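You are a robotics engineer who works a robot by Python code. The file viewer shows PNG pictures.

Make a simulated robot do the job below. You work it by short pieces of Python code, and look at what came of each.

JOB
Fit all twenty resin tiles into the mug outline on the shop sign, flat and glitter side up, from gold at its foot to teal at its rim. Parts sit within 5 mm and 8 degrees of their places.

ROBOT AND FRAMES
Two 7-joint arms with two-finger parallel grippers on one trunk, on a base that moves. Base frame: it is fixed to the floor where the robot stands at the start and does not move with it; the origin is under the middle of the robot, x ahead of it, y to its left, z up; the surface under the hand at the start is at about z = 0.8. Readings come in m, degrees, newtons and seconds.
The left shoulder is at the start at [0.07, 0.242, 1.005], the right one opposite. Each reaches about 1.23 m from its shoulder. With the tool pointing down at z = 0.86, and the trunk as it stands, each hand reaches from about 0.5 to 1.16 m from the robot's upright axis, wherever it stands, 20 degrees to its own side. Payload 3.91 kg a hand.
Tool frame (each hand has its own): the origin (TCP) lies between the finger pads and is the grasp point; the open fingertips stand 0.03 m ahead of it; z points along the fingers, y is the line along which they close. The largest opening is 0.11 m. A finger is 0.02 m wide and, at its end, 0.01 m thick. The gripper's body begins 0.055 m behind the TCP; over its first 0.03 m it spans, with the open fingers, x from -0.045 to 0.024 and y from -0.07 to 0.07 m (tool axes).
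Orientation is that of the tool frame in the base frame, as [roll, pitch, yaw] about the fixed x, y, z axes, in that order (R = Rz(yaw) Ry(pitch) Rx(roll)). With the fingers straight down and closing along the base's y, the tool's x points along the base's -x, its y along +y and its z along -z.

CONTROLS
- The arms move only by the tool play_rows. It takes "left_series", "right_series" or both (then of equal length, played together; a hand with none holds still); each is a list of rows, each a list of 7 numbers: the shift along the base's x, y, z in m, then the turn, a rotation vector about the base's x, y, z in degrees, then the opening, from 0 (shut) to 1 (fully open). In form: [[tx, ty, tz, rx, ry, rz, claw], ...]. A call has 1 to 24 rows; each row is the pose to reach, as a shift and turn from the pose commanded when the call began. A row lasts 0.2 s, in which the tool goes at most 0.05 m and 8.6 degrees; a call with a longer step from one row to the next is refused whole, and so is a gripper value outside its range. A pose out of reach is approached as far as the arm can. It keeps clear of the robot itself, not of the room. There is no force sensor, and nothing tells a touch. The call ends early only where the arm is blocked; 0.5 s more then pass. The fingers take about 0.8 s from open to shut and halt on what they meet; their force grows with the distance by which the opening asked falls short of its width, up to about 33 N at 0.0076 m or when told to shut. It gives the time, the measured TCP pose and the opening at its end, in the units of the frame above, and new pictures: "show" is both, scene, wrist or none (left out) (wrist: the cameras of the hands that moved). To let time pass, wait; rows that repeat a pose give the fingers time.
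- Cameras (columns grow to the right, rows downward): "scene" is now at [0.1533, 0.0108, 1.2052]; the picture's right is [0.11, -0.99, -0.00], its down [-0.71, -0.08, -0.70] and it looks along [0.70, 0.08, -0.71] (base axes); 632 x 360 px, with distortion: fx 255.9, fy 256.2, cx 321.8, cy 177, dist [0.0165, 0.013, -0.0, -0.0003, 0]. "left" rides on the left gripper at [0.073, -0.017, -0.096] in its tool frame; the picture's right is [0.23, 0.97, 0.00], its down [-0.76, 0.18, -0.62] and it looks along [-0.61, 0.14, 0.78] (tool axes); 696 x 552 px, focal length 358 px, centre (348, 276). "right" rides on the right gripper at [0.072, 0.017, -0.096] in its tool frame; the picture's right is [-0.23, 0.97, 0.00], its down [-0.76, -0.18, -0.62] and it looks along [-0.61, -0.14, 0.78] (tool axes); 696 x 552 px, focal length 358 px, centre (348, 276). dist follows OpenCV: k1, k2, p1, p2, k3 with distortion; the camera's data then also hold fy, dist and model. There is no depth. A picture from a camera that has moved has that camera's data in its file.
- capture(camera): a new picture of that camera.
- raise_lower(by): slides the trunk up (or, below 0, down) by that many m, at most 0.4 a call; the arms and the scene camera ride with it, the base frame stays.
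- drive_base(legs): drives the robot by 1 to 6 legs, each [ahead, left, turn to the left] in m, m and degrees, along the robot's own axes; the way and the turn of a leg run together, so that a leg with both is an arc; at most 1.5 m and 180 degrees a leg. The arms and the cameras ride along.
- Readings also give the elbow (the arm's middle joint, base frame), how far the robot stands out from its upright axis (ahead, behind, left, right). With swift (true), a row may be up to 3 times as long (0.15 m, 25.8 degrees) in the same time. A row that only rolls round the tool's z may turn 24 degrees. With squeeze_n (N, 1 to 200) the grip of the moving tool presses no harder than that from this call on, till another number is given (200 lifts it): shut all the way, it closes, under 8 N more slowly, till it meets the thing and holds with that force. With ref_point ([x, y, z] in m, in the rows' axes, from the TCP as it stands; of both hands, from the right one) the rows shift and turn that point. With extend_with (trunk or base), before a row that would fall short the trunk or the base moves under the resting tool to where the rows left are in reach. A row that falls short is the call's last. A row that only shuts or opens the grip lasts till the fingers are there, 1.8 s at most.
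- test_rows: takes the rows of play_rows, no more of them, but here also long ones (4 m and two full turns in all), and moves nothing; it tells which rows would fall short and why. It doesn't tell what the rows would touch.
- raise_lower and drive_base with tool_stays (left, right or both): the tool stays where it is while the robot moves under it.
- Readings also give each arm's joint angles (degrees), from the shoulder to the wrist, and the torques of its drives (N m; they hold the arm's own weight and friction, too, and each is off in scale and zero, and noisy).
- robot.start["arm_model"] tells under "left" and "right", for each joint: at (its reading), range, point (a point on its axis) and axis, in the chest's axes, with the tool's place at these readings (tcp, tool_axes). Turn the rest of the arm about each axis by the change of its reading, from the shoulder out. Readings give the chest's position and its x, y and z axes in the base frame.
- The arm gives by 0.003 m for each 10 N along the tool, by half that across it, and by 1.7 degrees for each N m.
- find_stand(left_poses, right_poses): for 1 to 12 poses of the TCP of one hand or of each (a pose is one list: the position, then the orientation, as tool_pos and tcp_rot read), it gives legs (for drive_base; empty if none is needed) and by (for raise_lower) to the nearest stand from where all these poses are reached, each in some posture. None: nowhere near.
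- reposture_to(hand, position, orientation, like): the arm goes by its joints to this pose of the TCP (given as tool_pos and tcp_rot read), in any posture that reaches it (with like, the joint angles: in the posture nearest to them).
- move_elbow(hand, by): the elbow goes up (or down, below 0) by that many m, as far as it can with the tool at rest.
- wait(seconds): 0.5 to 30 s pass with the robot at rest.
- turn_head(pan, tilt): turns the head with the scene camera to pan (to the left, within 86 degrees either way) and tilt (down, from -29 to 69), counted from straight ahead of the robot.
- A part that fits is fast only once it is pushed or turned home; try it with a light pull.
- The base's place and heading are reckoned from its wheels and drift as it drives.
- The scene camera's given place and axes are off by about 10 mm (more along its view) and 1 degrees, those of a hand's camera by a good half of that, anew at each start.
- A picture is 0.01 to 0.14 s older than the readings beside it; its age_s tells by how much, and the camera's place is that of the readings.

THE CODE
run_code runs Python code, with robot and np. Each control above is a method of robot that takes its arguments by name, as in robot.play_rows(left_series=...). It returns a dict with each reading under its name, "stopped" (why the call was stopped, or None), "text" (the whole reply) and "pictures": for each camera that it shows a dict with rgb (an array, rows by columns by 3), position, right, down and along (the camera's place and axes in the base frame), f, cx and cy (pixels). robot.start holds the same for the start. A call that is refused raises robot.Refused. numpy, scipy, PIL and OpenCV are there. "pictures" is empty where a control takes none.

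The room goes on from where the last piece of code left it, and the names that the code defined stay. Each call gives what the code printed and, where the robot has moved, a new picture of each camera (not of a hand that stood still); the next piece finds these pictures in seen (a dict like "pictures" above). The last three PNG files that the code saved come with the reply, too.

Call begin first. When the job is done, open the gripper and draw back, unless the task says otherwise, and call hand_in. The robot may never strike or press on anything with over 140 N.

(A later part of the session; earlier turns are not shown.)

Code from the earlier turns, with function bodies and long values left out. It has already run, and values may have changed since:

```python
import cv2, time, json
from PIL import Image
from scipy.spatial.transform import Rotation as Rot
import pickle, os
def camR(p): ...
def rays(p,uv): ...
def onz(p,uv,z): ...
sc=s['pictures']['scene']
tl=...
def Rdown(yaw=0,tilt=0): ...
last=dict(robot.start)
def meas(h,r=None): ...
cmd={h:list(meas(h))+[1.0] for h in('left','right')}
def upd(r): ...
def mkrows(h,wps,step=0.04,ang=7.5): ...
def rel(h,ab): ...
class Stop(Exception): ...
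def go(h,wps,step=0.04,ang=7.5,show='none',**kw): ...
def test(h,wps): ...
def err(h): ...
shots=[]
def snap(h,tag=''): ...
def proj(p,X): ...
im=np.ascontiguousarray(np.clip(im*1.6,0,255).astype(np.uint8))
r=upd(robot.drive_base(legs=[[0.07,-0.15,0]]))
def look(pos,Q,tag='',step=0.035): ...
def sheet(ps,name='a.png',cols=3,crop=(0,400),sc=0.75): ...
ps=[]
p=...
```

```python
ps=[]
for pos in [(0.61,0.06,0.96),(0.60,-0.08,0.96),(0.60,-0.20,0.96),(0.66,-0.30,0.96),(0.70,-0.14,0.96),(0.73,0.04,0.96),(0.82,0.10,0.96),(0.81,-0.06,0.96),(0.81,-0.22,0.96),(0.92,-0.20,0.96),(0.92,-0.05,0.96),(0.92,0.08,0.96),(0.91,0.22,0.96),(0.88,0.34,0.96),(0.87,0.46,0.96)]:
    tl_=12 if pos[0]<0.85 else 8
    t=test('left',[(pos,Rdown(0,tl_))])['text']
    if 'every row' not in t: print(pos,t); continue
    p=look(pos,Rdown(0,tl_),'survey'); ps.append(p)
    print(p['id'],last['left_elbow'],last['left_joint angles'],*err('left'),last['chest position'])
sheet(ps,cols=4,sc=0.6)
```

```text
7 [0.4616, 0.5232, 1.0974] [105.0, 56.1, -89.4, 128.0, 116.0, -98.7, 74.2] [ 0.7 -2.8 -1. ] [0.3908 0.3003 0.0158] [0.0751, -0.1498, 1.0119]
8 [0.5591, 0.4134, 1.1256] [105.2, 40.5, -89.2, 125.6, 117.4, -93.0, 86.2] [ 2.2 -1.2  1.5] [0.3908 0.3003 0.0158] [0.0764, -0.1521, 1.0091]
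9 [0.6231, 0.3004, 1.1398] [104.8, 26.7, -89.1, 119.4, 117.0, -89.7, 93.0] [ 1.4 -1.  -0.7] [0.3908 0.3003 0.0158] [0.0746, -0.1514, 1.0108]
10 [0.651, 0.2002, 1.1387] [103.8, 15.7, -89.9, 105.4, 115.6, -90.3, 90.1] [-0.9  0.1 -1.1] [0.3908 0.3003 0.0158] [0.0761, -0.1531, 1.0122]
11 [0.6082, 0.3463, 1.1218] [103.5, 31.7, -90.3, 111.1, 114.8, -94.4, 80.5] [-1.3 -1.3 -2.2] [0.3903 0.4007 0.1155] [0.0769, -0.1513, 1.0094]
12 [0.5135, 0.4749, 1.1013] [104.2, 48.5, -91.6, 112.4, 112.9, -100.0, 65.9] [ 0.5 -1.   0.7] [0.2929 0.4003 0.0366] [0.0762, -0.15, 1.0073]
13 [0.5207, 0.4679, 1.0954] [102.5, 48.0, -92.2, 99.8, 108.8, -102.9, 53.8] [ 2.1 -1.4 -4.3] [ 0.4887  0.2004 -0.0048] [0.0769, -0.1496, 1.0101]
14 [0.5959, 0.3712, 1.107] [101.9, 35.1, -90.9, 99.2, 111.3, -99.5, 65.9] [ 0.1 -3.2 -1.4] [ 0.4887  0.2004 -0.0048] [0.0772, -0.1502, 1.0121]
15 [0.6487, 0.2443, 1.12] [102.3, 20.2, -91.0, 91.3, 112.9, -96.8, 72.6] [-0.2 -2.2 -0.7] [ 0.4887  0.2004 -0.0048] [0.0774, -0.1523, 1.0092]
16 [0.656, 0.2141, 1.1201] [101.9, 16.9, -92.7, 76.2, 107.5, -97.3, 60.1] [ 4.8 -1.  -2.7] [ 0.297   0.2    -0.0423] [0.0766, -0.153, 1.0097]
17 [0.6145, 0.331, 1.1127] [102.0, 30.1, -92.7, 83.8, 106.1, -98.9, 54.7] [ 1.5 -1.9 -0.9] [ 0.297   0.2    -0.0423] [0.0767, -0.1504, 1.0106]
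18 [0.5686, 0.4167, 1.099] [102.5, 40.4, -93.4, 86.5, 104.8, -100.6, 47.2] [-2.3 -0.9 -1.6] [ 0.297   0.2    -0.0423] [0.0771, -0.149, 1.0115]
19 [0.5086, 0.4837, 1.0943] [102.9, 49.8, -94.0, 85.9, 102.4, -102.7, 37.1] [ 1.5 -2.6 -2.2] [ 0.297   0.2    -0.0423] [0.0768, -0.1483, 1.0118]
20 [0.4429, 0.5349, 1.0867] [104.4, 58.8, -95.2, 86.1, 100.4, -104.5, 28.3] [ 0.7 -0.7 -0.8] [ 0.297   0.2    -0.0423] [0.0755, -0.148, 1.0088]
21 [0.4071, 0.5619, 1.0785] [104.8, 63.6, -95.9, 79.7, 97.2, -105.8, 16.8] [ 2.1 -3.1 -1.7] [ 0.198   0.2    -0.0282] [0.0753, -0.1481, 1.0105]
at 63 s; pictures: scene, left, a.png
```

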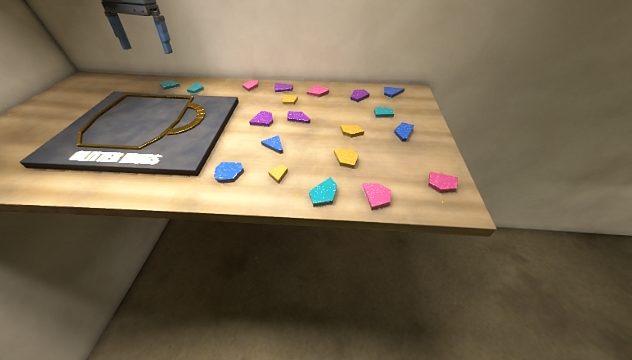

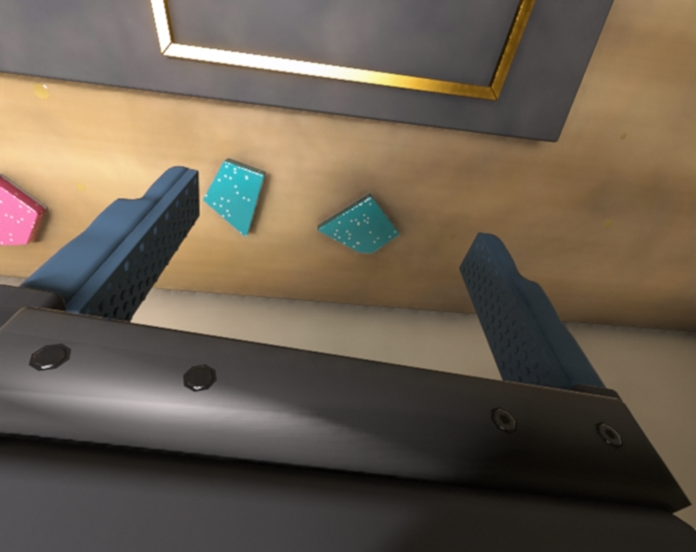

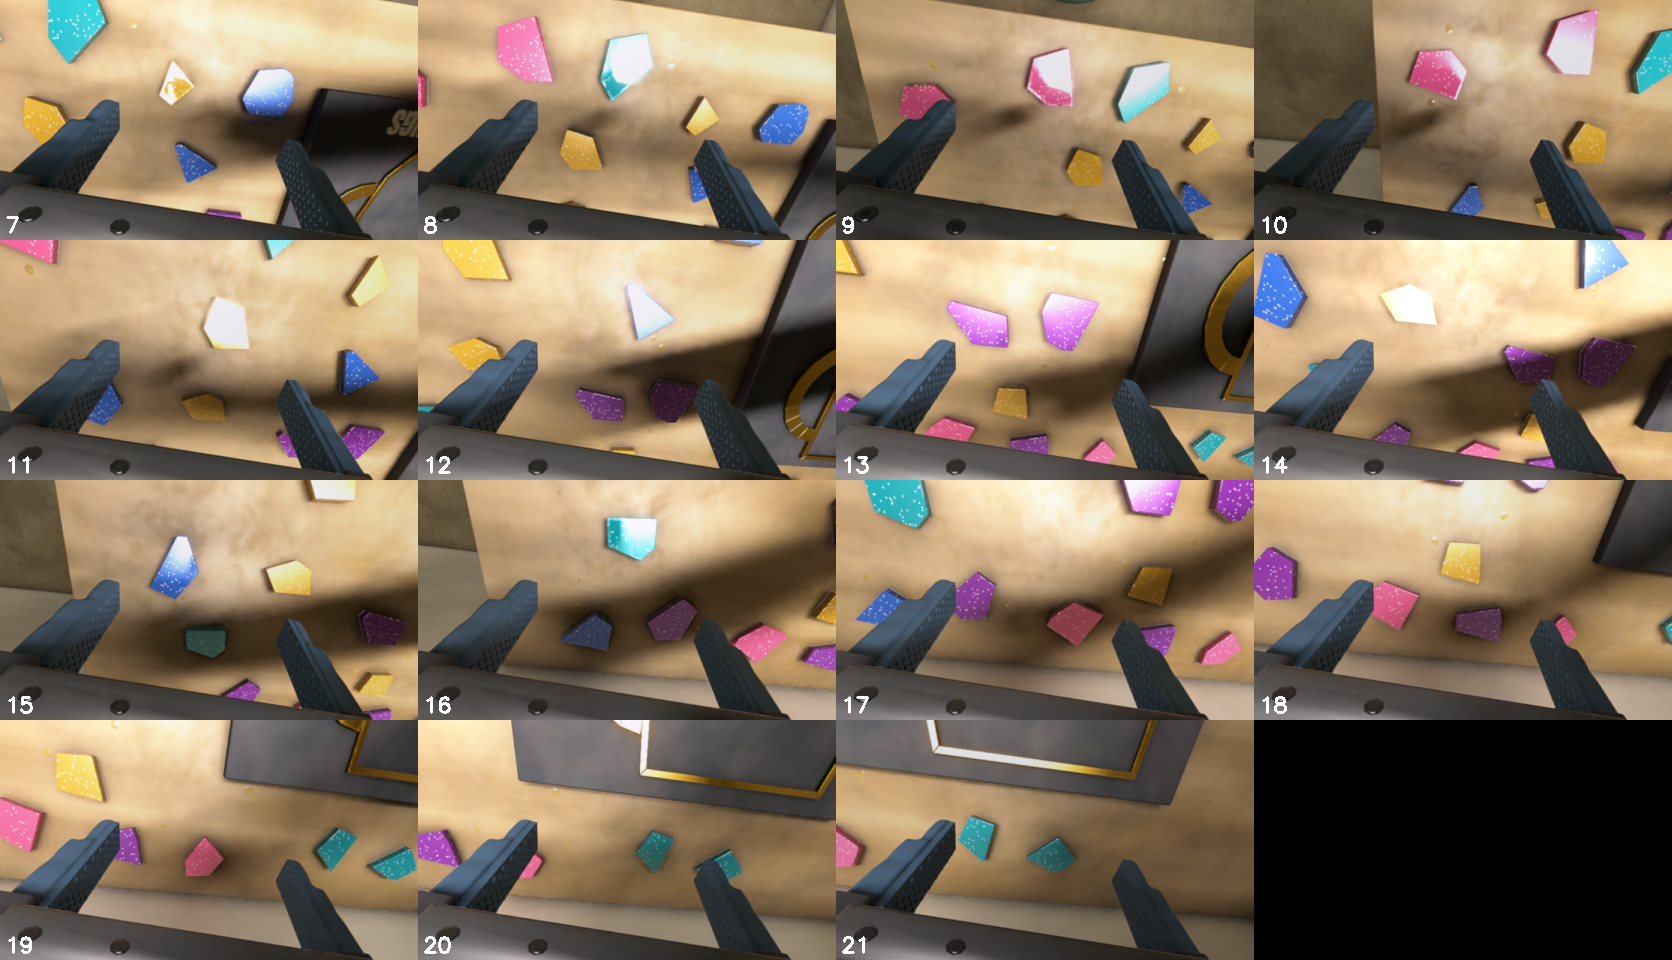

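```python
# nominal mount
Ms=[];ts=[]
for p in shots[1:]:
    Ms.append(Rot.from_matrix(p['tq'].as_matrix().T@camR(p))); ts.append(p['tq'].inv().apply(p['position']-p['tp']))
Mn=Rot.concatenate(Ms).mean(); tn=np.mean(ts,0); print(Mn.as_matrix(),tn,np.std(ts,0))
def aim(T,Q,uv,dist):
    d=Q.apply(Mn.apply([(uv[0]-348)/357.5,(uv[1]-276)/357.5,1])); d/=np.linalg.norm(d)
    return np.array(T)-d*dist-Q.apply(tn)
T=(0.83,0.085,0.81)
plan=[(0,0,.24,(340,150)),(30,0,.2,(340,150)),(60,0,.26,(340,180)),(90,0,.21,(340,130)),(90,12,.28,(400,130)),(45,-10,.22,(340,110)),(0,-12,.2,(340,110)),(-30,0,.28,(340,200)),(-60,0,.2,(340,130)),(-90,0,.26,(340,180)),(-90,12,.2,(340,160)),(-120,0,.22,(340,140)),(-150,0,.27,(300,150)),(-180,0,.22,(340,130)),(-180,-12,.25,(340,100)),(-135,10,.3,(400,160)),(-45,12,.22,(340,160))]
ps=[]
go('left',[((0.82,0.12,0.96),Rdown(0,0))])
for yw,tl_,d,uv in plan:
    Q=Rdown(yw,tl_); pos=aim(T,Q,uv,d)
    if pos[2]<0.885: pos=pos+[0,0,0.885-pos[2]]
    t=test('left',[(pos,Q)])['text']
    if 'every row' not in t: print(pos,t); continue
    p=look(pos,Q,'cal'); ps.append(p)
    print(p['id'],pos,last['left_joint angles'],*err('left'))
sheet(ps,cols=4,sc=0.6)
```

```text
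[[ 0.2267 -0.7617 -0.607 ]
 [ 0.974   0.1774  0.1411]
 [ 0.0002 -0.6232  0.7821]] [ 0.0717 -0.016  -0.0959] [0.0009 0.0009 0.0008]
22 [0.824  0.0882 0.9408] [103.0, 49.7, -93.5, 105.4, 99.6, -94.0, 56.1] [ 1.519  -0.7624  0.1485] [0.1995 0.3003 0.1995]
23 [0.8334 0.0931 0.903 ] [101.9, 49.7, -96.1, 104.9, 97.9, -91.1, 85.3] [ 1.2401 -1.0639 -1.7701] [0.3323 0.4238 0.1991]
24 [0.8164 0.0575 0.9524] [105.1, 47.3, -95.0, 106.0, 101.4, -93.1, 119.1] [ 2.1693 -2.1378 -0.4083] [0.1124 0.3967 0.2996]
25 [0.8231 0.0982 0.9155] [104.8, 50.7, -98.5, 106.4, 99.7, -89.9, 145.6] [-0.3957 -2.1361 -0.142 ] [-0.2008  0.2995  0.2995]
26 [0.868  0.1245 0.9758] [103.8, 52.0, -92.4, 97.8, 107.9, -88.1, 137.0] [ 0.582  -3.8171  0.028 ] [-0.2004  0.4887 -0.0048]
27 [0.8235 0.0907 0.9295] [106.2, 49.1, -98.2, 108.9, 91.6, -93.1, 104.4] [ 2.016  -2.2089 -0.9278] [0.1361 0.4204 0.3688]
28 [0.8339 0.0943 0.9114] [103.0, 52.2, -96.5, 110.6, 88.0, -84.7, 59.0] [ 1.3176 -0.9138 -1.4025] [0.489  0.1009 0.3035]
29 [0.7822 0.1053 0.9645] [106.0, 53.7, -94.1, 111.1, 101.8, -94.8, 27.7] [-0.9227 -0.0762  0.2213] [0.1    0.1732 0.    ]
30 [0.8444 0.0748 0.9059] [101.4, 47.7, -95.1, 103.5, 97.7, -91.1, -4.1] [ 0.5341 -1.1933  0.1522] [ 0.15   -0.2598 -0.    ]
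31 [0.828  0.1156 0.9524] [103.6, 51.6, -92.7, 104.7, 99.6, -95.2, -36.5] [ 2.1798 -0.7676 -0.8083] [ 0.1    -0.2    -0.0002]
32 [0.8343 0.0637 0.8988] [102.6, 43.8, -97.9, 104.5, 92.4, -98.8, -30.1] [ 1.9316 -0.5389 -0.7849] [ 0.2005 -0.293   0.1371]
33 [0.8319 0.0776 0.9236] [100.8, 48.7, -92.3, 105.0, 97.6, -93.3, -63.1] [ 0.7     0.2273 -0.0762] [ 0.1109 -0.4095  0.2992]
34 [0.8632 0.0705 0.9671] [101.3, 45.5, -89.3, 98.9, 98.9, -97.0, -95.5] [ 2.3045 -0.5501 -0.0171] [0.0364 0.1367 0.1999]
35 [0.8196 0.0785 0.9251] [98.5, 49.4, -89.5, 106.6, 97.0, -94.6, -122.1] [ 1.0499 -2.4292 -2.1362] [-0.1    -0.0001  0.1   ]
36 [0.8427 0.0762 0.9589] [99.2, 44.9, -88.4, 96.6, 107.1, -103.7, -125.6] [ 1.6494 -3.1566 -1.9613] [-0.2934 -0.      0.0624]
37 [0.7883 0.1107 0.9931] [107.8, 52.6, -92.4, 112.3, 94.2, -99.0, -75.8] [-0.0102 -0.8898 -0.4076] [ 0.0012 -0.1403  0.0825]
38 [0.8452 0.0742 0.9185] [103.6, 43.2, -98.2, 99.0, 101.5, -101.3, 10.6] [ 0.1266 -1.5027 -0.0391] [ 0.3489 -0.0657  0.0371]
at 98 s; pictures: scene, left, a.png
```

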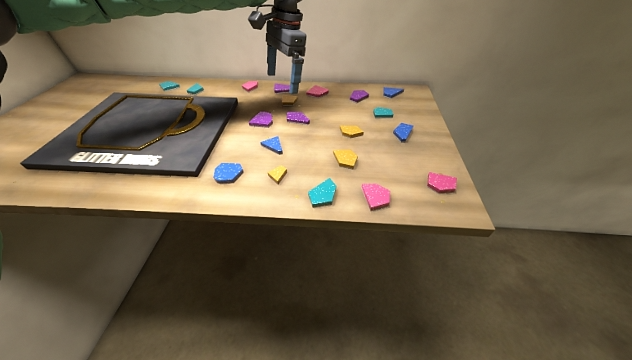

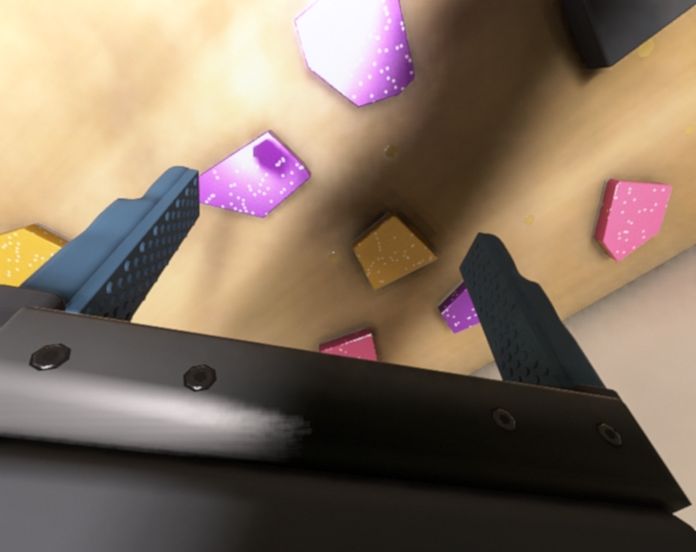

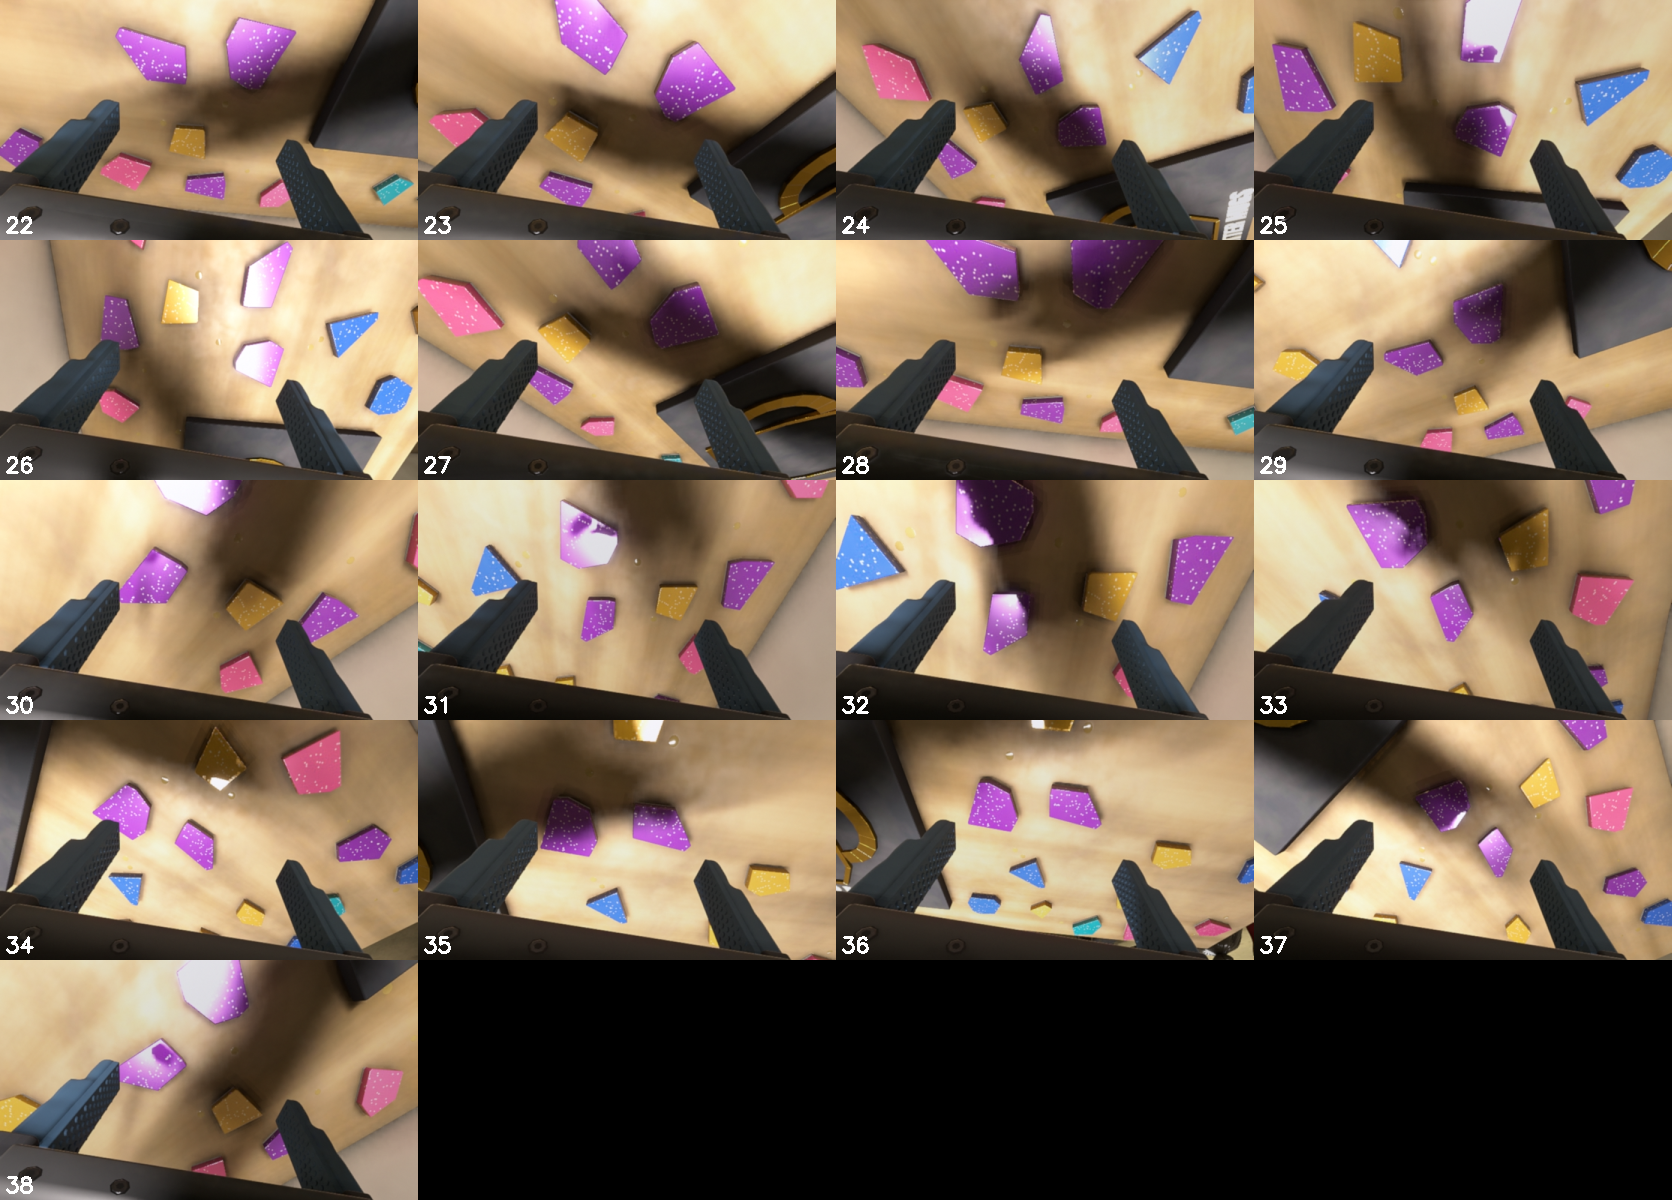

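```python
pickle.dump(shots,open('shots.pkl','wb'))
A=[]
for p in shots[1:]:
    cp,cq,_=p['cmd']
    Qc=Rot.from_matrix(camR(p))*Mn.inv()
    tcp_from_cam=p['position']-Qc.apply(tn)
    A.append(np.r_[(tcp_from_cam-cp)*1000,(p['tp']-cp)*1000,(Qc*cq.inv()).as_rotvec(degrees=True)])
A=np.array(A); print(A.round(2)); print(A.mean(0),A.std(0))
# gripper mask
st=np.stack([p['rgb'] for p in shots[1:]]).astype(float)
gm=np.zeros((552,696),np.uint8)
cv2.fillPoly(gm,[np.array([(0,280),(18,280),(85,218),(115,194),(140,194),(160,170),(180,162),(202,165),(204,220),(136,318),(497,376),(456,268),(476,228),(500,231),(524,272),(544,281),(605,383),(622,390),(696,500),(696,552),(0,552)])],1)
im=shots[22]['rgb'].copy(); im[gm>0]=im[gm>0]//2+np.array([100,0,0],np.uint8)
Image.fromarray(im).save('a.png')
```

```text
[[ 2.41 -2.44 -1.09  1.7  -1.4  -0.8   0.36  0.27  0.07]
 [ 2.5  -2.62 -0.61  4.   -2.3   0.1   0.32  0.39 -0.04]
 [ 1.18 -2.16 -2.38  0.4  -1.4  -2.6   0.27  0.34  0.01]
 [ 1.04 -1.67 -0.59  1.8   0.1   0.8   0.35  0.27 -0.05]
 [ 1.1  -1.59 -1.24 -0.1  -1.3  -0.7   0.35  0.33  0.04]
 [ 2.18 -1.44 -1.6   2.3  -3.1  -0.9   0.37  0.28  0.06]
 [ 0.62 -3.31  0.19  0.7  -2.8  -1.    0.47  0.33 -0.02]
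 [ 1.42 -1.05  0.98  2.2  -1.2   1.5   0.4   0.32 -0.02]
 [ 1.86 -0.81 -0.83  1.4  -1.   -0.7   0.32  0.3  -0.03]
 [ 1.43 -1.2  -2.03 -0.9   0.1  -1.1   0.36  0.31  0.01]
 [-0.66 -2.01 -1.94 -1.3  -1.3  -2.2   0.27  0.3   0.08]
 [-0.01  0.4   0.96  0.5  -1.    0.7   0.39  0.22  0.06]
 [ 2.14 -0.23 -3.07  2.1  -1.4  -4.3   0.4   0.26 -0.01]
 [ 0.81 -2.97 -0.85  0.1  -3.2  -1.4   0.46  0.26  0.06]
 [-0.57 -1.56 -0.15 -0.2  -2.2  -0.7   0.46  0.38 -0.05]
 [ 3.92 -1.17 -2.28  4.8  -1.   -2.7   0.35  0.19  0.08]
 [ 0.9  -1.95 -1.92  1.5  -1.9  -0.9   0.32  0.22 -0.03]
 [-2.24 -1.84 -2.47 -2.3  -0.9  -1.6   0.34  0.18  0.04]
 [ 0.88 -1.88 -1.73  1.5  -2.6  -2.2   0.3   0.12 -0.04]
 [ 0.71  0.05  0.07  0.7  -0.7  -0.8   0.27  0.22 -0.06]
 [ 1.32 -2.15 -0.81  2.1  -3.1  -1.7   0.31  0.21 -0.03]
 [ 1.79 -0.   -1.24  1.52 -0.76  0.15  0.19  0.32  0.11]
 [ 1.71 -1.19 -1.9   1.24 -1.06 -1.77  0.4   0.36  0.18]
 [ 3.43 -3.53 -1.05  2.17 -2.14 -0.41  0.17  0.58  0.23]
 [ 2.   -2.59 -0.72 -0.4  -2.14 -0.14 -0.24  0.21  0.35]
 [ 2.17 -3.12 -0.42  0.58 -3.82  0.03 -0.21  0.31  0.13]
 [ 3.4  -3.28 -1.16  2.02 -2.21 -0.93  0.17  0.49  0.49]
 [ 0.94 -1.48 -1.58  1.32 -0.91 -1.4   0.51  0.    0.33]
 [-1.86 -0.39 -1.76 -0.92 -0.08  0.22  0.26  0.2  -0.11]
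 [ 1.48 -0.9   0.1   0.53 -1.19  0.15  0.16 -0.28 -0.06]
 [ 1.98  0.46 -0.13  2.18 -0.77 -0.81  0.1  -0.15  0.03]
 [ 1.95  1.17 -1.07  1.93 -0.54 -0.78  0.32 -0.16  0.13]
 [ 1.74  2.62  0.67  0.7   0.23 -0.08  0.15 -0.34  0.31]
 [ 4.94  0.56 -1.93  2.3  -0.55 -0.02 -0.04 -0.11  0.2 ]
 [ 4.15 -1.37 -0.79  1.05 -2.43 -2.14 -0.16 -0.05  0.21]
 [ 3.5  -0.58 -2.06  1.65 -3.16 -1.96 -0.34 -0.11  0.1 ]
 [ 2.18  0.63 -0.66 -0.01 -0.89 -0.41  0.09 -0.08  0.12]
 [-1.    0.3  -1.16  0.13 -1.5  -0.04  0.4  -0.01  0.06]]
[ 1.512  -1.218  -1.0589  1.0787 -1.5136 -0.8824  0.2465  0.1815  0.0775] [1.5123 1.3623 0.9488 1.3544 1.0062 1.1015 0.2014 0.2086 0.1306]
at 98 s; pictures: a.png
```

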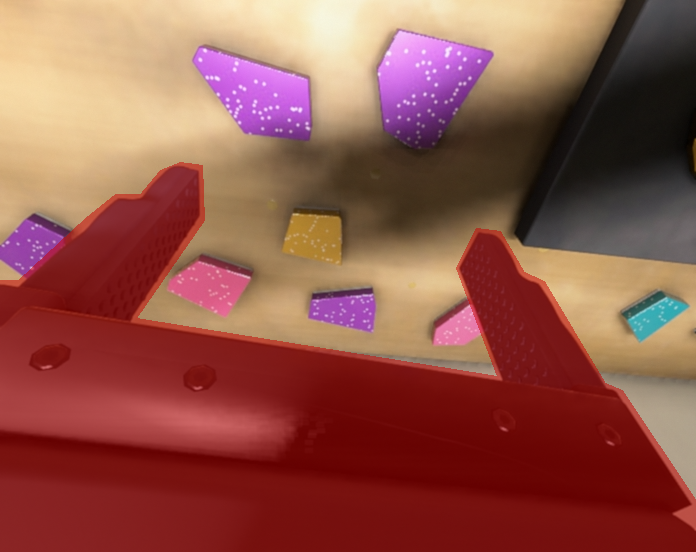

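```python
from scipy import ndimage as ndi
from scipy.spatial import cKDTree
from scipy.optimize import least_squares
F=357.5; C=np.array([348.,276.])
def dots(p,mask=None,thr=0.035):
    im=p['rgb'].astype(np.float32)
    g=np.log(im.min(2)*0.6+im.mean(2)*0.4+25)
    a=cv2.GaussianBlur(g,(0,0),0.9); b=cv2.GaussianBlur(g,(0,0),2.0); d=a-b
    mx=(d==ndi.maximum_filter(d,3))&(d>thr)
    mx&=(gm if mask is None else mask)==0; mx[:4]=0; mx[-4:]=0; mx[:,:4]=0; mx[:,-4:]=0
    v,u=np.nonzero(mx)
    dxx=d[v,u+1]-2*d[v,u]+d[v,u-1]; dyy=d[v+1,u]-2*d[v,u]+d[v-1,u]; dxy=(d[v+1,u+1]+d[v-1,u-1]-d[v+1,u-1]-d[v-1,u+1])/4
    det=dxx*dyy-dxy**2; tr=dxx+dyy; ok=(det>0)&(tr**2/np.maximum(det,1e-12)<5.6)
    gx=(d[v,u+1]-d[v,u-1])/2; gy=(d[v+1,u]-d[v-1,u])/2
    det=np.where(ok,det,1)
    ox=-(dyy*gx-dxy*gy)/det; oy=-(dxx*gy-dxy*gx)/det
    ok&=(abs(ox)<0.8)&(abs(oy)<0.8)
    return np.c_[u+ox,v+oy][ok]
for p in shots[1:]: p['dots']=dots(p)
print([len(p['dots']) for p in shots[1:]])
out=[]
for i in(22,8):
    im=cv2.resize(shots[i]['rgb'][:380],None,fx=2,fy=2,interpolation=cv2.INTER_CUBIC)
    for u in shots[i]['dots']: cv2.circle(im,tuple(map(int,np.round(u*2+0.5))),4,(0,255,0),1)
    out.append(im)
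Image.fromarray(np.vstack(out)).save('a.png')
```

```text
[141, 67, 24, 39, 139, 152, 157, 183, 155, 158, 178, 161, 238, 237, 191, 182, 273, 180, 174, 77, 92, 288, 235, 303, 258, 192, 258, 278, 229, 166, 198, 255, 236, 303, 230, 268, 293, 175]
at 98 s; pictures: a.png
```

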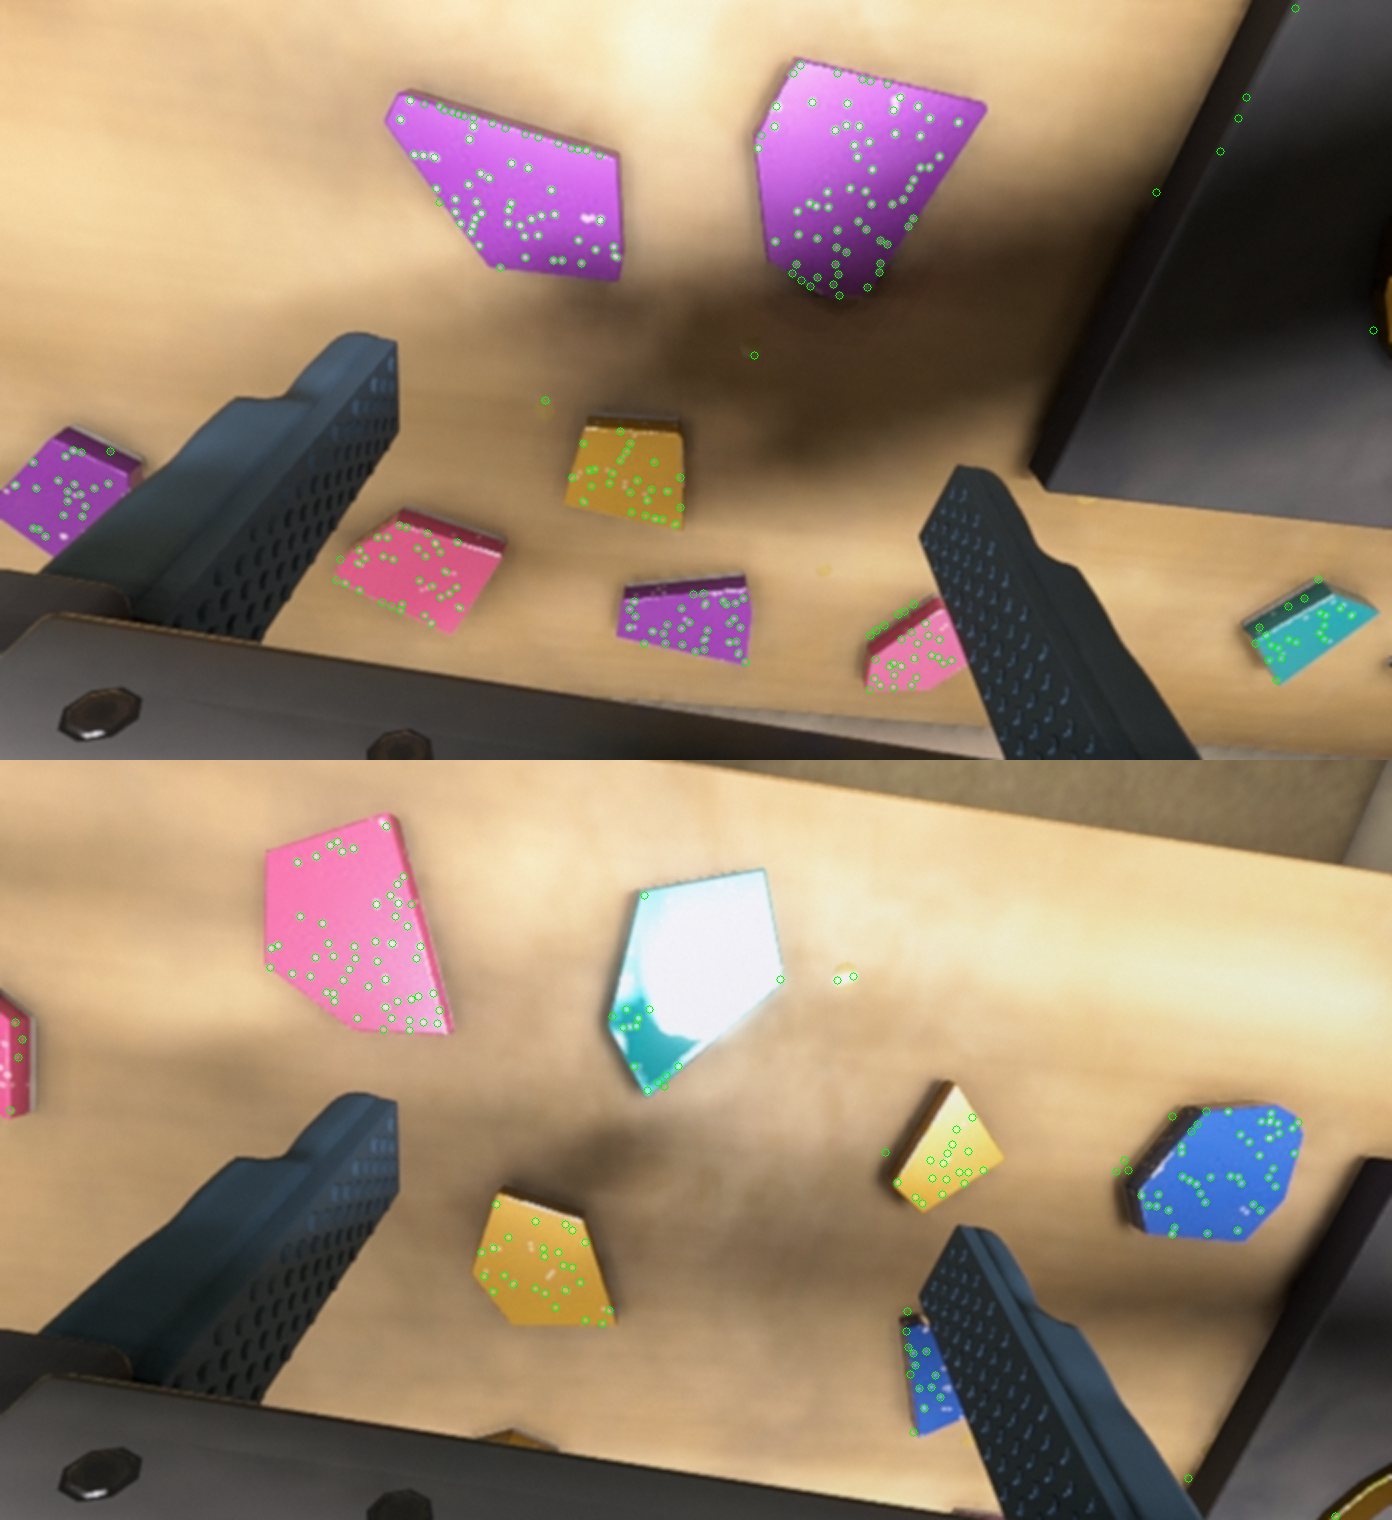

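```python
tc=onz(sc,tl,0.808)[:,:2].copy()
names='T0 T1 K0 V0 K1 V1 B0 G0 T2 V2 V3 G1 B1 B2 G2 B3 G3 T3 K2 K3'.split()
cal=dict(M=Mn,t=tn.copy(),f=357.5,z=0.81)
def base_pose(p):
    Qc=Rot.from_matrix(camR(p))*Mn.inv()
    return (p['position']-Qc.apply(tn)+p['tp'])/2,Qc
def campose(p):
    if 'T' in p: t,Q=p['T']
    else: t,Q=base_pose(p)
    return t+Q.apply(cal['t']),(Q*cal['M']).as_matrix()
def bp(p,uv,z,cp=None):
    c,R=cp or campose(p); d=np.c_[(np.asarray(uv,float).reshape(-1,2)-C)/cal['f'],np.ones(len(np.reshape(uv,(-1,2))))]@R.T
    return c+d*((z-c[2])/d[:,2])[:,None]
def pj(p,X,cp=None):
    c,R=cp or campose(p); v=(np.asarray(X,float).reshape(-1,3)-c)@R
    return v[:,:2]/v[:,2:]*cal['f']+C
def vote(A,B,rng=0.015,tol=0.0009):
    D=(B[None]-A[:,None]).reshape(-1,2); D=D[np.linalg.norm(D,axis=1)<rng]
    if len(D)<5: return None
    n=np.array([len(x) for x in cKDTree(D).query_ball_point(D,tol)]); d=D[n.argmax()]
    A2=A+d; tr=cKDTree(B)
    for t_ in(tol*1.3,tol,tol*0.75):
        ds,j=tr.query(A2); ok=ds<t_
        if ok.sum()<6: return None
        a=A[ok];b=B[j[ok]]; ac=a.mean(0); bc=b.mean(0)
        za=(a-ac)@[1,1j]; zb=(b-bc)@[1,1j]; k=(za.conj()@zb)/(za.conj()@za)
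        z_=((A-ac)@[1,1j])*k; A2=np.c_[z_.real,z_.imag]+bc
    ds,j=tr.query(A2); ok=ds<tol*0.7
    return np.nonzero(ok)[0],j[ok]
def matchall(ids,rng=0.015,maxd=0.33):
    G={}
    for i in ids:
        p=shots[i]; X=bp(p,p['dots'],cal['z']); c,_=campose(p)
        dd,k=cKDTree(tc).query(X[:,:2])
        for kk in range(20):
            m=np.nonzero((k==kk)&(dd<0.05))[0]
            if len(m)>=10 and np.linalg.norm(np.r_[tc[kk],0.81]-c)<maxd: G[kk,i]=(m,X[m,:2])
    out=[]
    for kk in range(20):
        L=[i for i in ids if (kk,i) in G]
        for a in range(len(L)):
            for b in range(a+1,len(L)):
                (ma,A_),(mb,B_)=G[kk,L[a]],G[kk,L[b]]
                r=vote(A_,B_,rng)
                if r is not None and len(r[0])>=max(10,0.33*min(len(ma),len(mb))):
                    out.append((kk,L[a],L[b],ma[r[0]],mb[r[1]]))
    return out
t0=time.time(); ids=list(range(1,len(shots))); MM=matchall(ids); print(len(MM),sum(len(m[3]) for m in MM),time.time()-t0)
print(np.bincount([m[0] for m in MM],minlength=20))
```

```text
622 16786 0.8055164813995361
[  0   0   0  13  20   1   0 153   3 167 188  10   3  53   5   1   1   1   2   1]
at 98 s; pictures: none, as the robot has not moved
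```

```python
import scipy.sparse as sp
def BA(MM,ids,st=0.0008,sr=0.1,freef=True,per=14):
    ix={i:n for n,i in enumerate(ids)}; N=len(ids)
    I=[];J=[];U=[];V=[]
    rs=np.random.RandomState(0)
    for kk,a,b,ma,mb in MM:
        sel=rs.permutation(len(ma))[:per]
        I+= [ix[a]]*len(sel); J+=[ix[b]]*len(sel); U.append(shots[a]['dots'][ma[sel]]); V.append(shots[b]['dots'][mb[sel]])
    I=np.array(I);J=np.array(J);U=np.vstack(U);V=np.vstack(V)
    B=[base_pose(shots[i]) for i in ids]; t0=np.array([b[0] for b in B]); Q0=Rot.concatenate([b[1] for b in B])
    def unpack(x):
        M=Mn*Rot.from_rotvec(x[:3]*1e-2); t=tn+x[3:6]*1e-3; z=0.81+x[6]*1e-3; f=357.5+x[7]
        d=x[8:].reshape(N,6); T=t0+d[:,:3]*st; Q=Rot.from_rotvec(d[:,3:]*np.radians(sr))*Q0
        return M,t,z,f,T,Q
    def res(x):
        M,t,z,f,T,Q=unpack(x); c=T+Q.apply(t); R=(Q*M).as_matrix()
        d=np.einsum('nij,nj->ni',R[I],np.c_[(U-C)/f,np.ones(len(U))]); X=c[I]+d*((z-c[I,2])/d[:,2])[:,None]
        v=np.einsum('nji,nj->ni',R[J],X-c[J])
        return ((v[:,:2]/v[:,2:]*f+C-V)).ravel()
    x=np.zeros(8+6*N); pri=np.r_[[1/1.5]*3,[1/6]*3,1/20,1/(2 if freef else 0.01),np.ones(6*N)]
    for it in range(7):
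        r=res(x); Jm=np.empty((len(r),len(x)))
        for k in range(len(x)):
            y=x.copy(); y[k]+=1e-4; Jm[:,k]=(res(y)-r)/1e-4
        e=np.linalg.norm(r.reshape(-1,2),axis=1); w=np.repeat(1/(1+(e/(0.5 if it>1 else 5))**2),2)/0.6**2
        H=Jm.T@(Jm*w[:,None])+np.diag(pri**2); g=Jm.T@(w*r)+pri**2*x
        x=x-np.linalg.solve(H,g)
    e=np.linalg.norm(res(x).reshape(-1,2),axis=1)
    print('median px',np.median(e),'90%',np.percentile(e,90),'x',x[:8],'sd',np.sqrt(np.diag(np.linalg.inv(H)))[:8])
    M,t,z,f,T,Q=unpack(x); cal.update(M=M,t=t,z=z,f=f)
    for n,i in enumerate(ids): shots[i]['T']=(T[n],Q[n])
    return x
t0=time.time(); x=BA(MM,ids); print(time.time()-t0)
d=x[8:].reshape(-1,6); print(d.std(0))
```

```text
median px 0.13471153806094677 90% 0.4627285148485555 x [-0.3872  0.022  -0.8234  1.2995  2.7038 -1.211   2.508   0.7415] sd [0.0432 0.0629 0.0807 0.2239 0.203  1.1655 1.2039 0.1691]
7.30017614364624
[0.4415 0.4269 0.4907 0.4133 0.4392 0.5106]
at 98 s; pictures: none, as the robot has not moved
```

```python
def ortho(p,x0,x1,y0,y1,z,res,mask=None):
    # picture: up=+x, left=+y
    xs=x1-(np.arange(int(round((x1-x0)/res)))+0.5)*res; ys=y1-(np.arange(int(round((y1-y0)/res)))+0.5)*res
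    X,Y=np.meshgrid(xs,ys,indexing='ij'); P=np.stack([X,Y,np.full_like(X,z)],-1).reshape(-1,3)
    c,R=campose(p); v=(P-c)@R; uv=(v[:,:2]/np.maximum(v[:,2:],1e-3)*cal['f']+C).astype(np.float32).reshape(*X.shape,2)
    im=cv2.remap(p['rgb'],uv[...,0],uv[...,1],cv2.INTER_CUBIC)
    ok=cv2.remap((1-(gm if mask is None else mask)).astype(np.uint8),uv[...,0],uv[...,1],cv2.INTER_NEAREST)>0
    dist=np.linalg.norm(P-c,axis=1).reshape(X.shape)
    return im,ok,dist
def mosaic(ps,x0,x1,y0,y1,z,res,pw=6):
    acc=0;W=0
    for p in ps:
        im,ok,d=ortho(p,x0,x1,y0,y1,z,res); w=ok*(0.2/d)**pw*np.minimum(1,cv2.distanceTransform(ok.astype(np.uint8),cv2.DIST_L2,3)/20)
        acc=acc+im*w[...,None]; W=W+w
    return np.clip(acc/np.maximum(W,1e-9)[...,None],0,255).astype(np.uint8)
def grid(im,x1,y1,res,st=0.1):
    im=np.ascontiguousarray(im)
    for x in np.arange(0,1.3,st):
        v=int((x1-x)/res)
        if 0<=v<im.shape[0]: cv2.line(im,(0,v),(12,v),(255,255,255),1); cv2.putText(im,f'{x:.2f}',(14,v+4),0,0.4,(255,255,255))
    for y in np.arange(-0.6,1,st):
        u=int((y1-y)/res)
        if 0<=u<im.shape[1]: cv2.line(im,(u,0),(u,12),(255,255,255),1); cv2.putText(im,f'{y:.2f}',(u-14,24),0,0.4,(255,255,255))
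    return im
im=grid(mosaic(shots[1:],0.48,1.16,-0.42,0.68,cal['z'],0.00065),1.16,0.68,0.00065)
for n,c in zip(names,tc): cv2.putText(im,n,(int((0.68-c[1])/0.00065),int((1.16-c[0])/0.00065)),0,0.5,(0,0,0),2)
Image.fromarray(im).save('a.png')
```

```text
at 98 s; pictures: a.png
```

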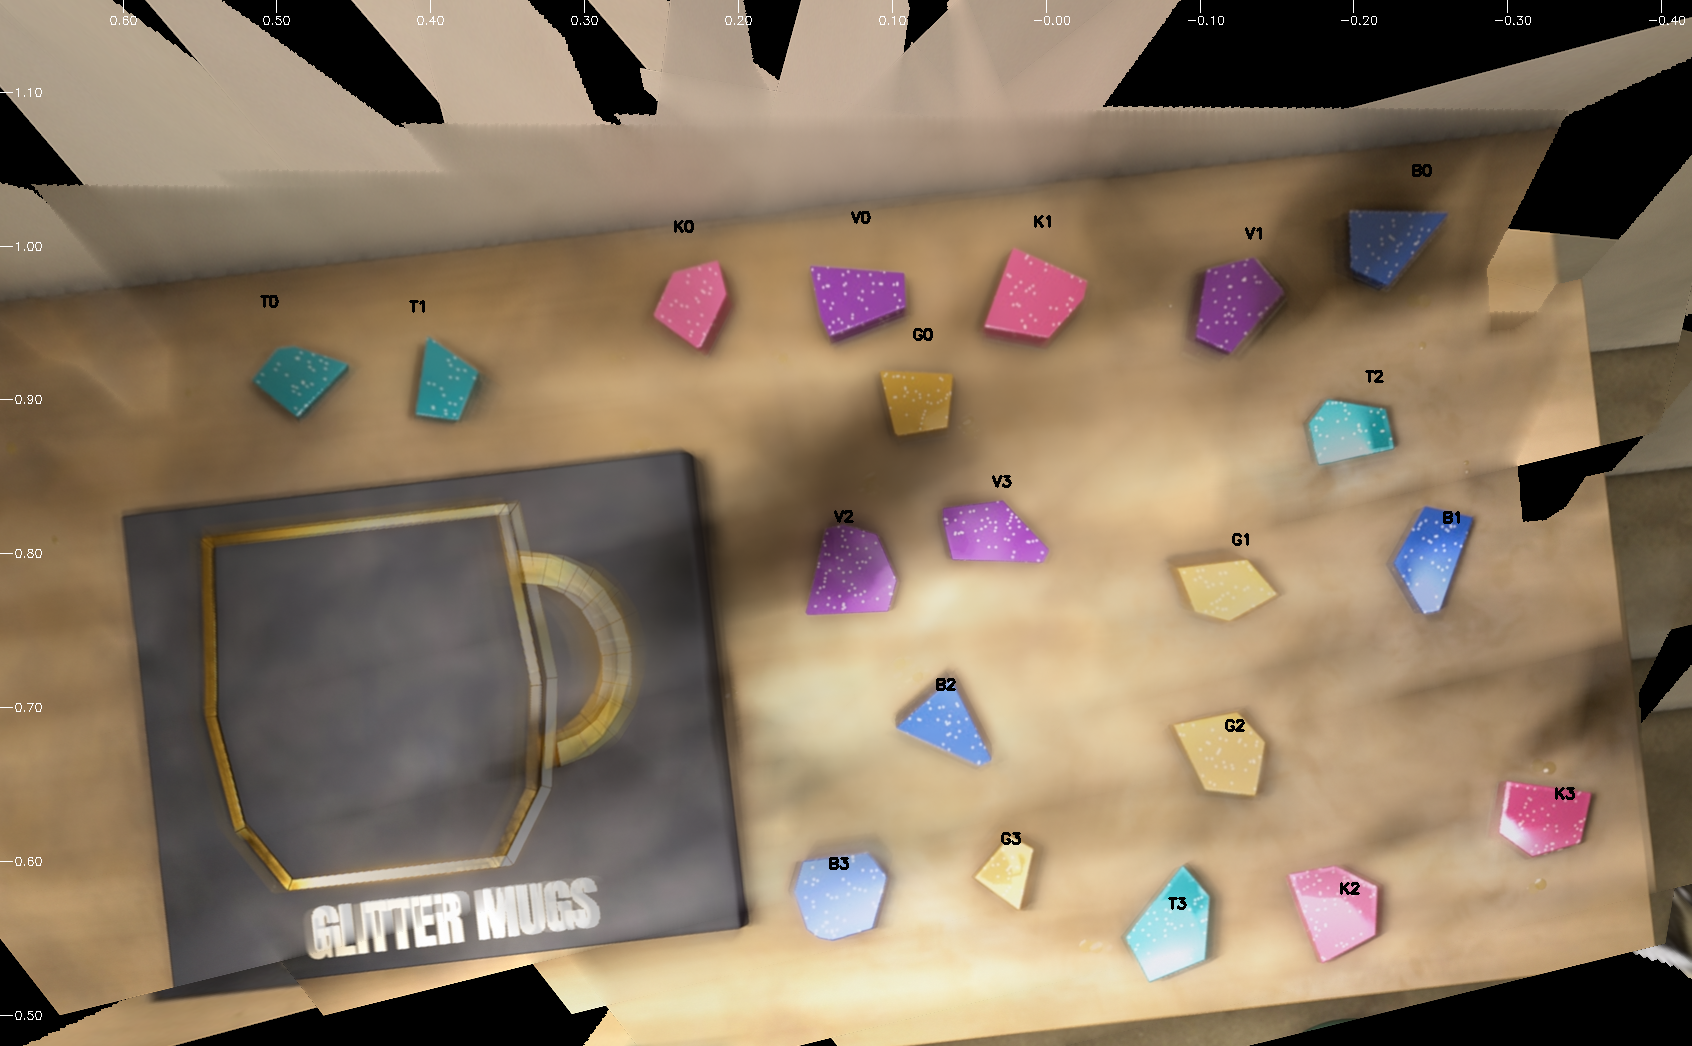

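```python
px=dict(T0=(298,378),T1=(445,385),K0=(695,303),V0=(858,300),K1=(1033,297),V1=(1236,303),B0=(1390,243),G0=(917,402),T2=(1350,430),V2=(850,572),V3=(990,533),G1=(1225,588),B1=(1433,558),B2=(946,722),G2=(1224,752),B3=(840,895),G3=(1008,875),T3=(1172,927),K2=(1337,908),K3=(1545,815))
tc=np.array([[1.16-px[n][1]*0.00065,0.68-px[n][0]*0.00065] for n in names])
def wall(x,y): return (1.043-0.11*y-x)*0.994
def aim(T,Q,uv,dist=None,ztcp=None):
    d=Q.apply(cal['M'].apply([(uv[0]-348)/357.5,(uv[1]-276)/357.5,1])); d/=np.linalg.norm(d)
    if ztcp is not None: dist=(T[2]-ztcp-Q.apply(cal['t'])[2])/d[2]
    return np.array(T)-d*dist-Q.apply(cal['t'])
ps=[]
go('left',[(cmd['left'][0]+[0,0,0.0],Rdown(0,0))])
for n in 'G0 K0 T1 T0 V0 K1 V1 B0 T2 B1 G1 V3 V2 B2 G2 K3 K2 T3 G3 B3'.split():
    c=tc[names.index(n)]; Q=Rdown(6,0)
    pos=aim([*c,0.812],Q,(345,175),ztcp=0.885)
    w=wall(*pos[:2])
    if w<0.10: pos[:2]-=(0.10-w)*np.array([0.994,0.109])
    t=test('left',[(pos,Q)])['text']
    if 'every row' not in t: print(n,pos,t); continue
    p=look(pos,Q,'close '+n); ps.append(p)
    print(n,p['id'],pos,last['left_joint angles'])
sheet(ps,cols=4,sc=0.6,crop=(0,360))
```

```text
G0 39 [0.9011 0.083  0.885 ] [101.9, 44.0, -99.4, 94.8, 98.2, -88.4, 56.2]
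K0 40 [0.918  0.2221 0.885 ] [101.5, 52.2, -99.3, 90.1, 96.7, -89.9, 43.6]
T1 41 [0.8997 0.3884 0.885 ] [102.3, 62.0, -99.8, 86.0, 95.3, -91.6, 29.7]
T0 42 [0.8893 0.4823 0.885 ] [103.0, 65.4, -100.8, 80.2, 94.8, -92.0, 20.4]
V0 43 [0.9295 0.1172 0.885 ] [101.7, 44.5, -99.3, 89.8, 98.0, -89.0, 50.8]
clock: 112.3
left_tool_pos: [0.9473, 0.0018, 0.8863]
left_tcp_rot: [179.5, -0.4, -174.0]
left_width: 0.1102
left_joint angles: [101.0, 34.7, -98.7, 86.8, 98.8, -88.3, 57.4]
left_joint torques: [50.79, 0.88, 15.68, -0.4, 0.28, 0.05, -0.03]
left_elbow: [0.6009, 0.3716, 1.094]
right_tool_pos: [0.7233, -0.7119, 1.0326]
right_tcp_rot: [180.0, 0.0, 9.7]
right_width: 0.11
right_joint angles: [104.5, 76.8, -82.7, 104.9, -81.2, 109.3, 19.9]
right_joint torques: [31.07, -6.99, 14.33, 0.97, 0.28, 0.08, 0.2]
right_elbow: [0.2891, -0.9073, 1.0543]
left joints allow a turn about the tool's z of: [230.0, -110.0]
trunk travel left (down, up): [-0.457, 0.483]
robot x, y, heading: [0.0667, -0.1494, -0.2]
stands out: [0.937, 0.27, 0.607, 0.846]
chest position: [0.0768, -0.1516, 1.0106]
chest axes: [[0.9999, -0.0036, -0.0094], [0.0036, 1.0, 0.0031], [0.0094, -0.0031, 1.0]]
head pan, tilt: [9.9, 44.9]
Traceback (most recent call last):
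  File "code19", line 18, in <module>
    p=look(pos,Q,'close '+n); ps.append(p)
  File "code11", line 3, in look
    r=go('left',[(pos,Q)],step=step)
  File "code3", line 39, in go
    print(r['text']); raise Stop(f'{r["stopped"]} ep {ep:.4f} er {er:.2f}')
                      ^^^^^^^^^^^^^^^^^^^^^^^^^^^^^^^^^^^^^^^^^^^^^^^^^^^^^
Stop: None ep 0.0062 er 0.64
at 112 s; pictures: scene, left
```

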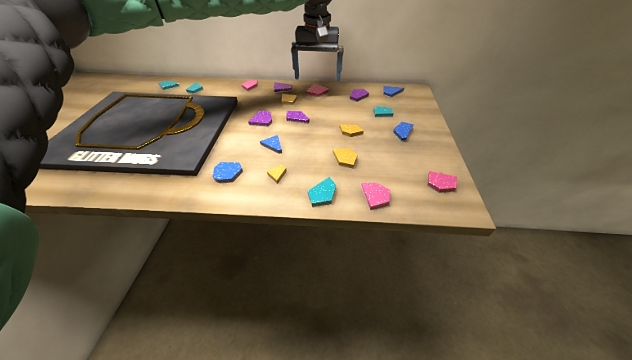

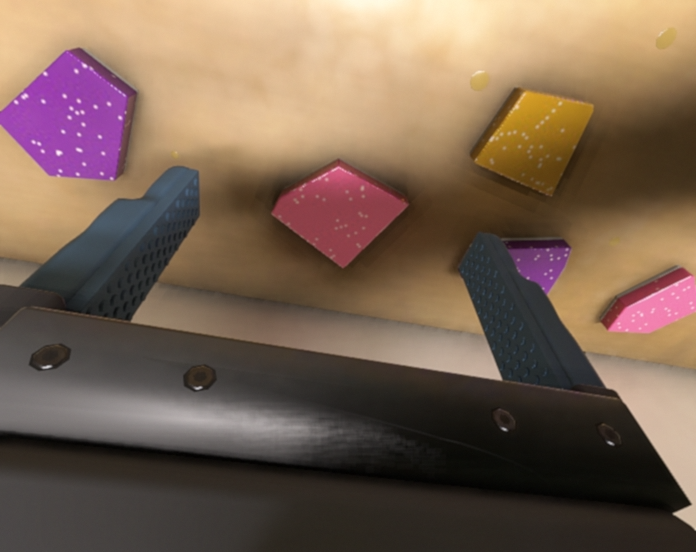

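```python
dp=np.mean([base_pose(p)[0]-p['cmd'][0] for p in shots[1:]],0)
dq=Rot.concatenate([p['cmd'][1].inv()*base_pose(p)[1] for p in shots[1:]]).mean()
print(dp,dq.as_rotvec(degrees=True))
for p in shots[1:]: p['cmd']=[p['cmd'][0]+dp,p['cmd'][1]*dq,p['cmd'][2]]
cmd['left']=[pos+dp,Q*dq,1.0]
def go(h,wps,step=0.04,ang=7.5,show='none',tol=0.009,**kw):
    ab=mkrows(h,wps,step,ang)
    while ab:
        ch,ab=ab[:24],ab[24:]
        r=upd(robot.play_rows(**{h+'_series':rel(h,ch)},show=show if not ab else 'none',**kw))
        pm,Qm=meas(h)
        ep=np.linalg.norm(pm-ch[-1][0]); er=np.degrees((Qm*ch[-1][1].inv()).magnitude())
        if r['stopped']:
            cmd[h]=[pm,Qm,ch[-1][2]]; print(r['text']); raise Stop(r['stopped'])
        cmd[h]=list(ch[-1])
        if ep>tol or er>3:
            print(r['text']); raise Stop(f'off: ep {ep:.4f} er {er:.2f}')
    return r
for n in 'K1 V1 B0 T2 B1 G1 V3 V2 B2 G2 K3 K2 T3 G3 B3'.split():
    c=tc[names.index(n)]; Q=Rdown(6,0)
    pos=aim([*c,0.812],Q,(345,175),ztcp=0.885)
    w=wall(*pos[:2])
    if w<0.10: pos[:2]-=(0.10-w)*np.array([0.994,0.109])
    t=test('left',[(pos,Q)])['text']
    if 'every row' not in t: print(n,pos,t); continue
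    p=look(pos,Q,'close '+n); ps.append(p)
    print(n,p['id'],pos,last['left_joint angles'],*err('left'))
sheet(ps,cols=4,sc=0.6,crop=(0,360))
```

```text
[ 0.0014 -0.0013 -0.0008] [-0.3243  0.241  -0.0953]
K1 44 [0.9419 0.0046 0.885 ] [101.0, 35.4, -98.5, 87.7, 98.5, -87.9, 57.7] [0.7053 0.8277 2.1   ] [ 0.1099 -0.089   0.0001]
V1 45 [ 0.9562 -0.1254  0.885 ] [99.6, 23.7, -97.5, 80.9, 98.7, -87.4, 62.7] [ 1.2111 -0.0174 -2.3   ] [ 0.1099 -0.089   0.0001]
B0 46 [ 0.9675 -0.2285  0.885 ] [99.3, 13.5, -97.0, 72.6, 99.6, -87.7, 64.6] [1.4652 0.3151 0.6   ] [ 0.1099 -0.089   0.0001]
T2 47 [ 0.8829 -0.1985  0.885 ] [101.1, 21.0, -97.4, 88.9, 99.9, -86.5, 73.2] [ 3.5148  2.1686 -1.    ] [ 0.1204 -0.1885  0.0002]
B1 48 [ 0.7997 -0.2524  0.885 ] [101.6, 18.8, -97.0, 97.7, 99.9, -85.2, 84.0] [ 2.9148 -0.0814 -2.5   ] [ 0.1202 -0.1886 -0.0998]
G1 49 [ 0.7802 -0.1172  0.885 ] [102.2, 33.1, -97.4, 108.3, 98.9, -85.9, 80.5] [ 0.7148 -0.1814  0.2   ] [ 0.1204 -0.1885  0.0002]
V3 50 [0.8159 0.0355 0.885 ] [103.6, 45.9, -99.4, 107.4, 98.6, -87.3, 66.7] [1.8648 0.6686 1.    ] [ 0.1204 -0.1885  0.0002]
V2 51 [0.7906 0.1265 0.885 ] [103.5, 55.5, -99.2, 111.5, 97.3, -88.7, 61.5] [ 1.0148 -1.7314 -0.9   ] [ 0.1204 -0.1885  0.0002]
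B2 52 [0.6931 0.0641 0.885 ] [104.8, 55.3, -98.9, 124.6, 98.2, -87.8, 74.7] [-0.1852 -0.3314  0.1   ] [0.0995 0.0105 0.    ]
G2 53 [ 0.6736 -0.1166  0.885 ] [104.2, 35.9, -97.3, 122.0, 99.7, -84.8, 91.2] [ 0.6148 -1.2314 -1.8   ] [0.0995 0.0105 0.    ]
K3 54 [ 0.6326 -0.3252  0.885 ] [103.7, 12.6, -95.2, 112.0, 101.0, -83.0, 104.3] [ 1.5648 -3.1814  0.    ] [0.0995 0.0105 0.    ]
K2 55 [ 0.5722 -0.19    0.885 ] [105.1, 27.4, -95.5, 129.4, 100.7, -82.7, 106.9] [-0.7852  0.2186  1.2   ] [0.0994 0.0105 0.1   ]
T3 56 [ 0.5598 -0.0828  0.885 ] [105.5, 40.9, -96.1, 136.6, 100.4, -84.4, 100.8] [ 2.4648 -0.5314  1.3   ] [0.0995 0.0105 0.    ]
G3 57 [0.5936 0.0238 0.885 ] [105.8, 54.4, -97.9, 136.1, 99.5, -86.9, 87.0] [2.0648 0.1686 1.    ] [0.0994 0.0105 0.1   ]
B3 58 [0.5806 0.133  0.885 ] [106.5, 69.4, -98.0, 138.0, 98.9, -90.6, 74.4] [2.0648 1.8686 1.7   ] [0.0995 0.0105 0.    ]
at 139 s; pictures: scene, left, a.png
```

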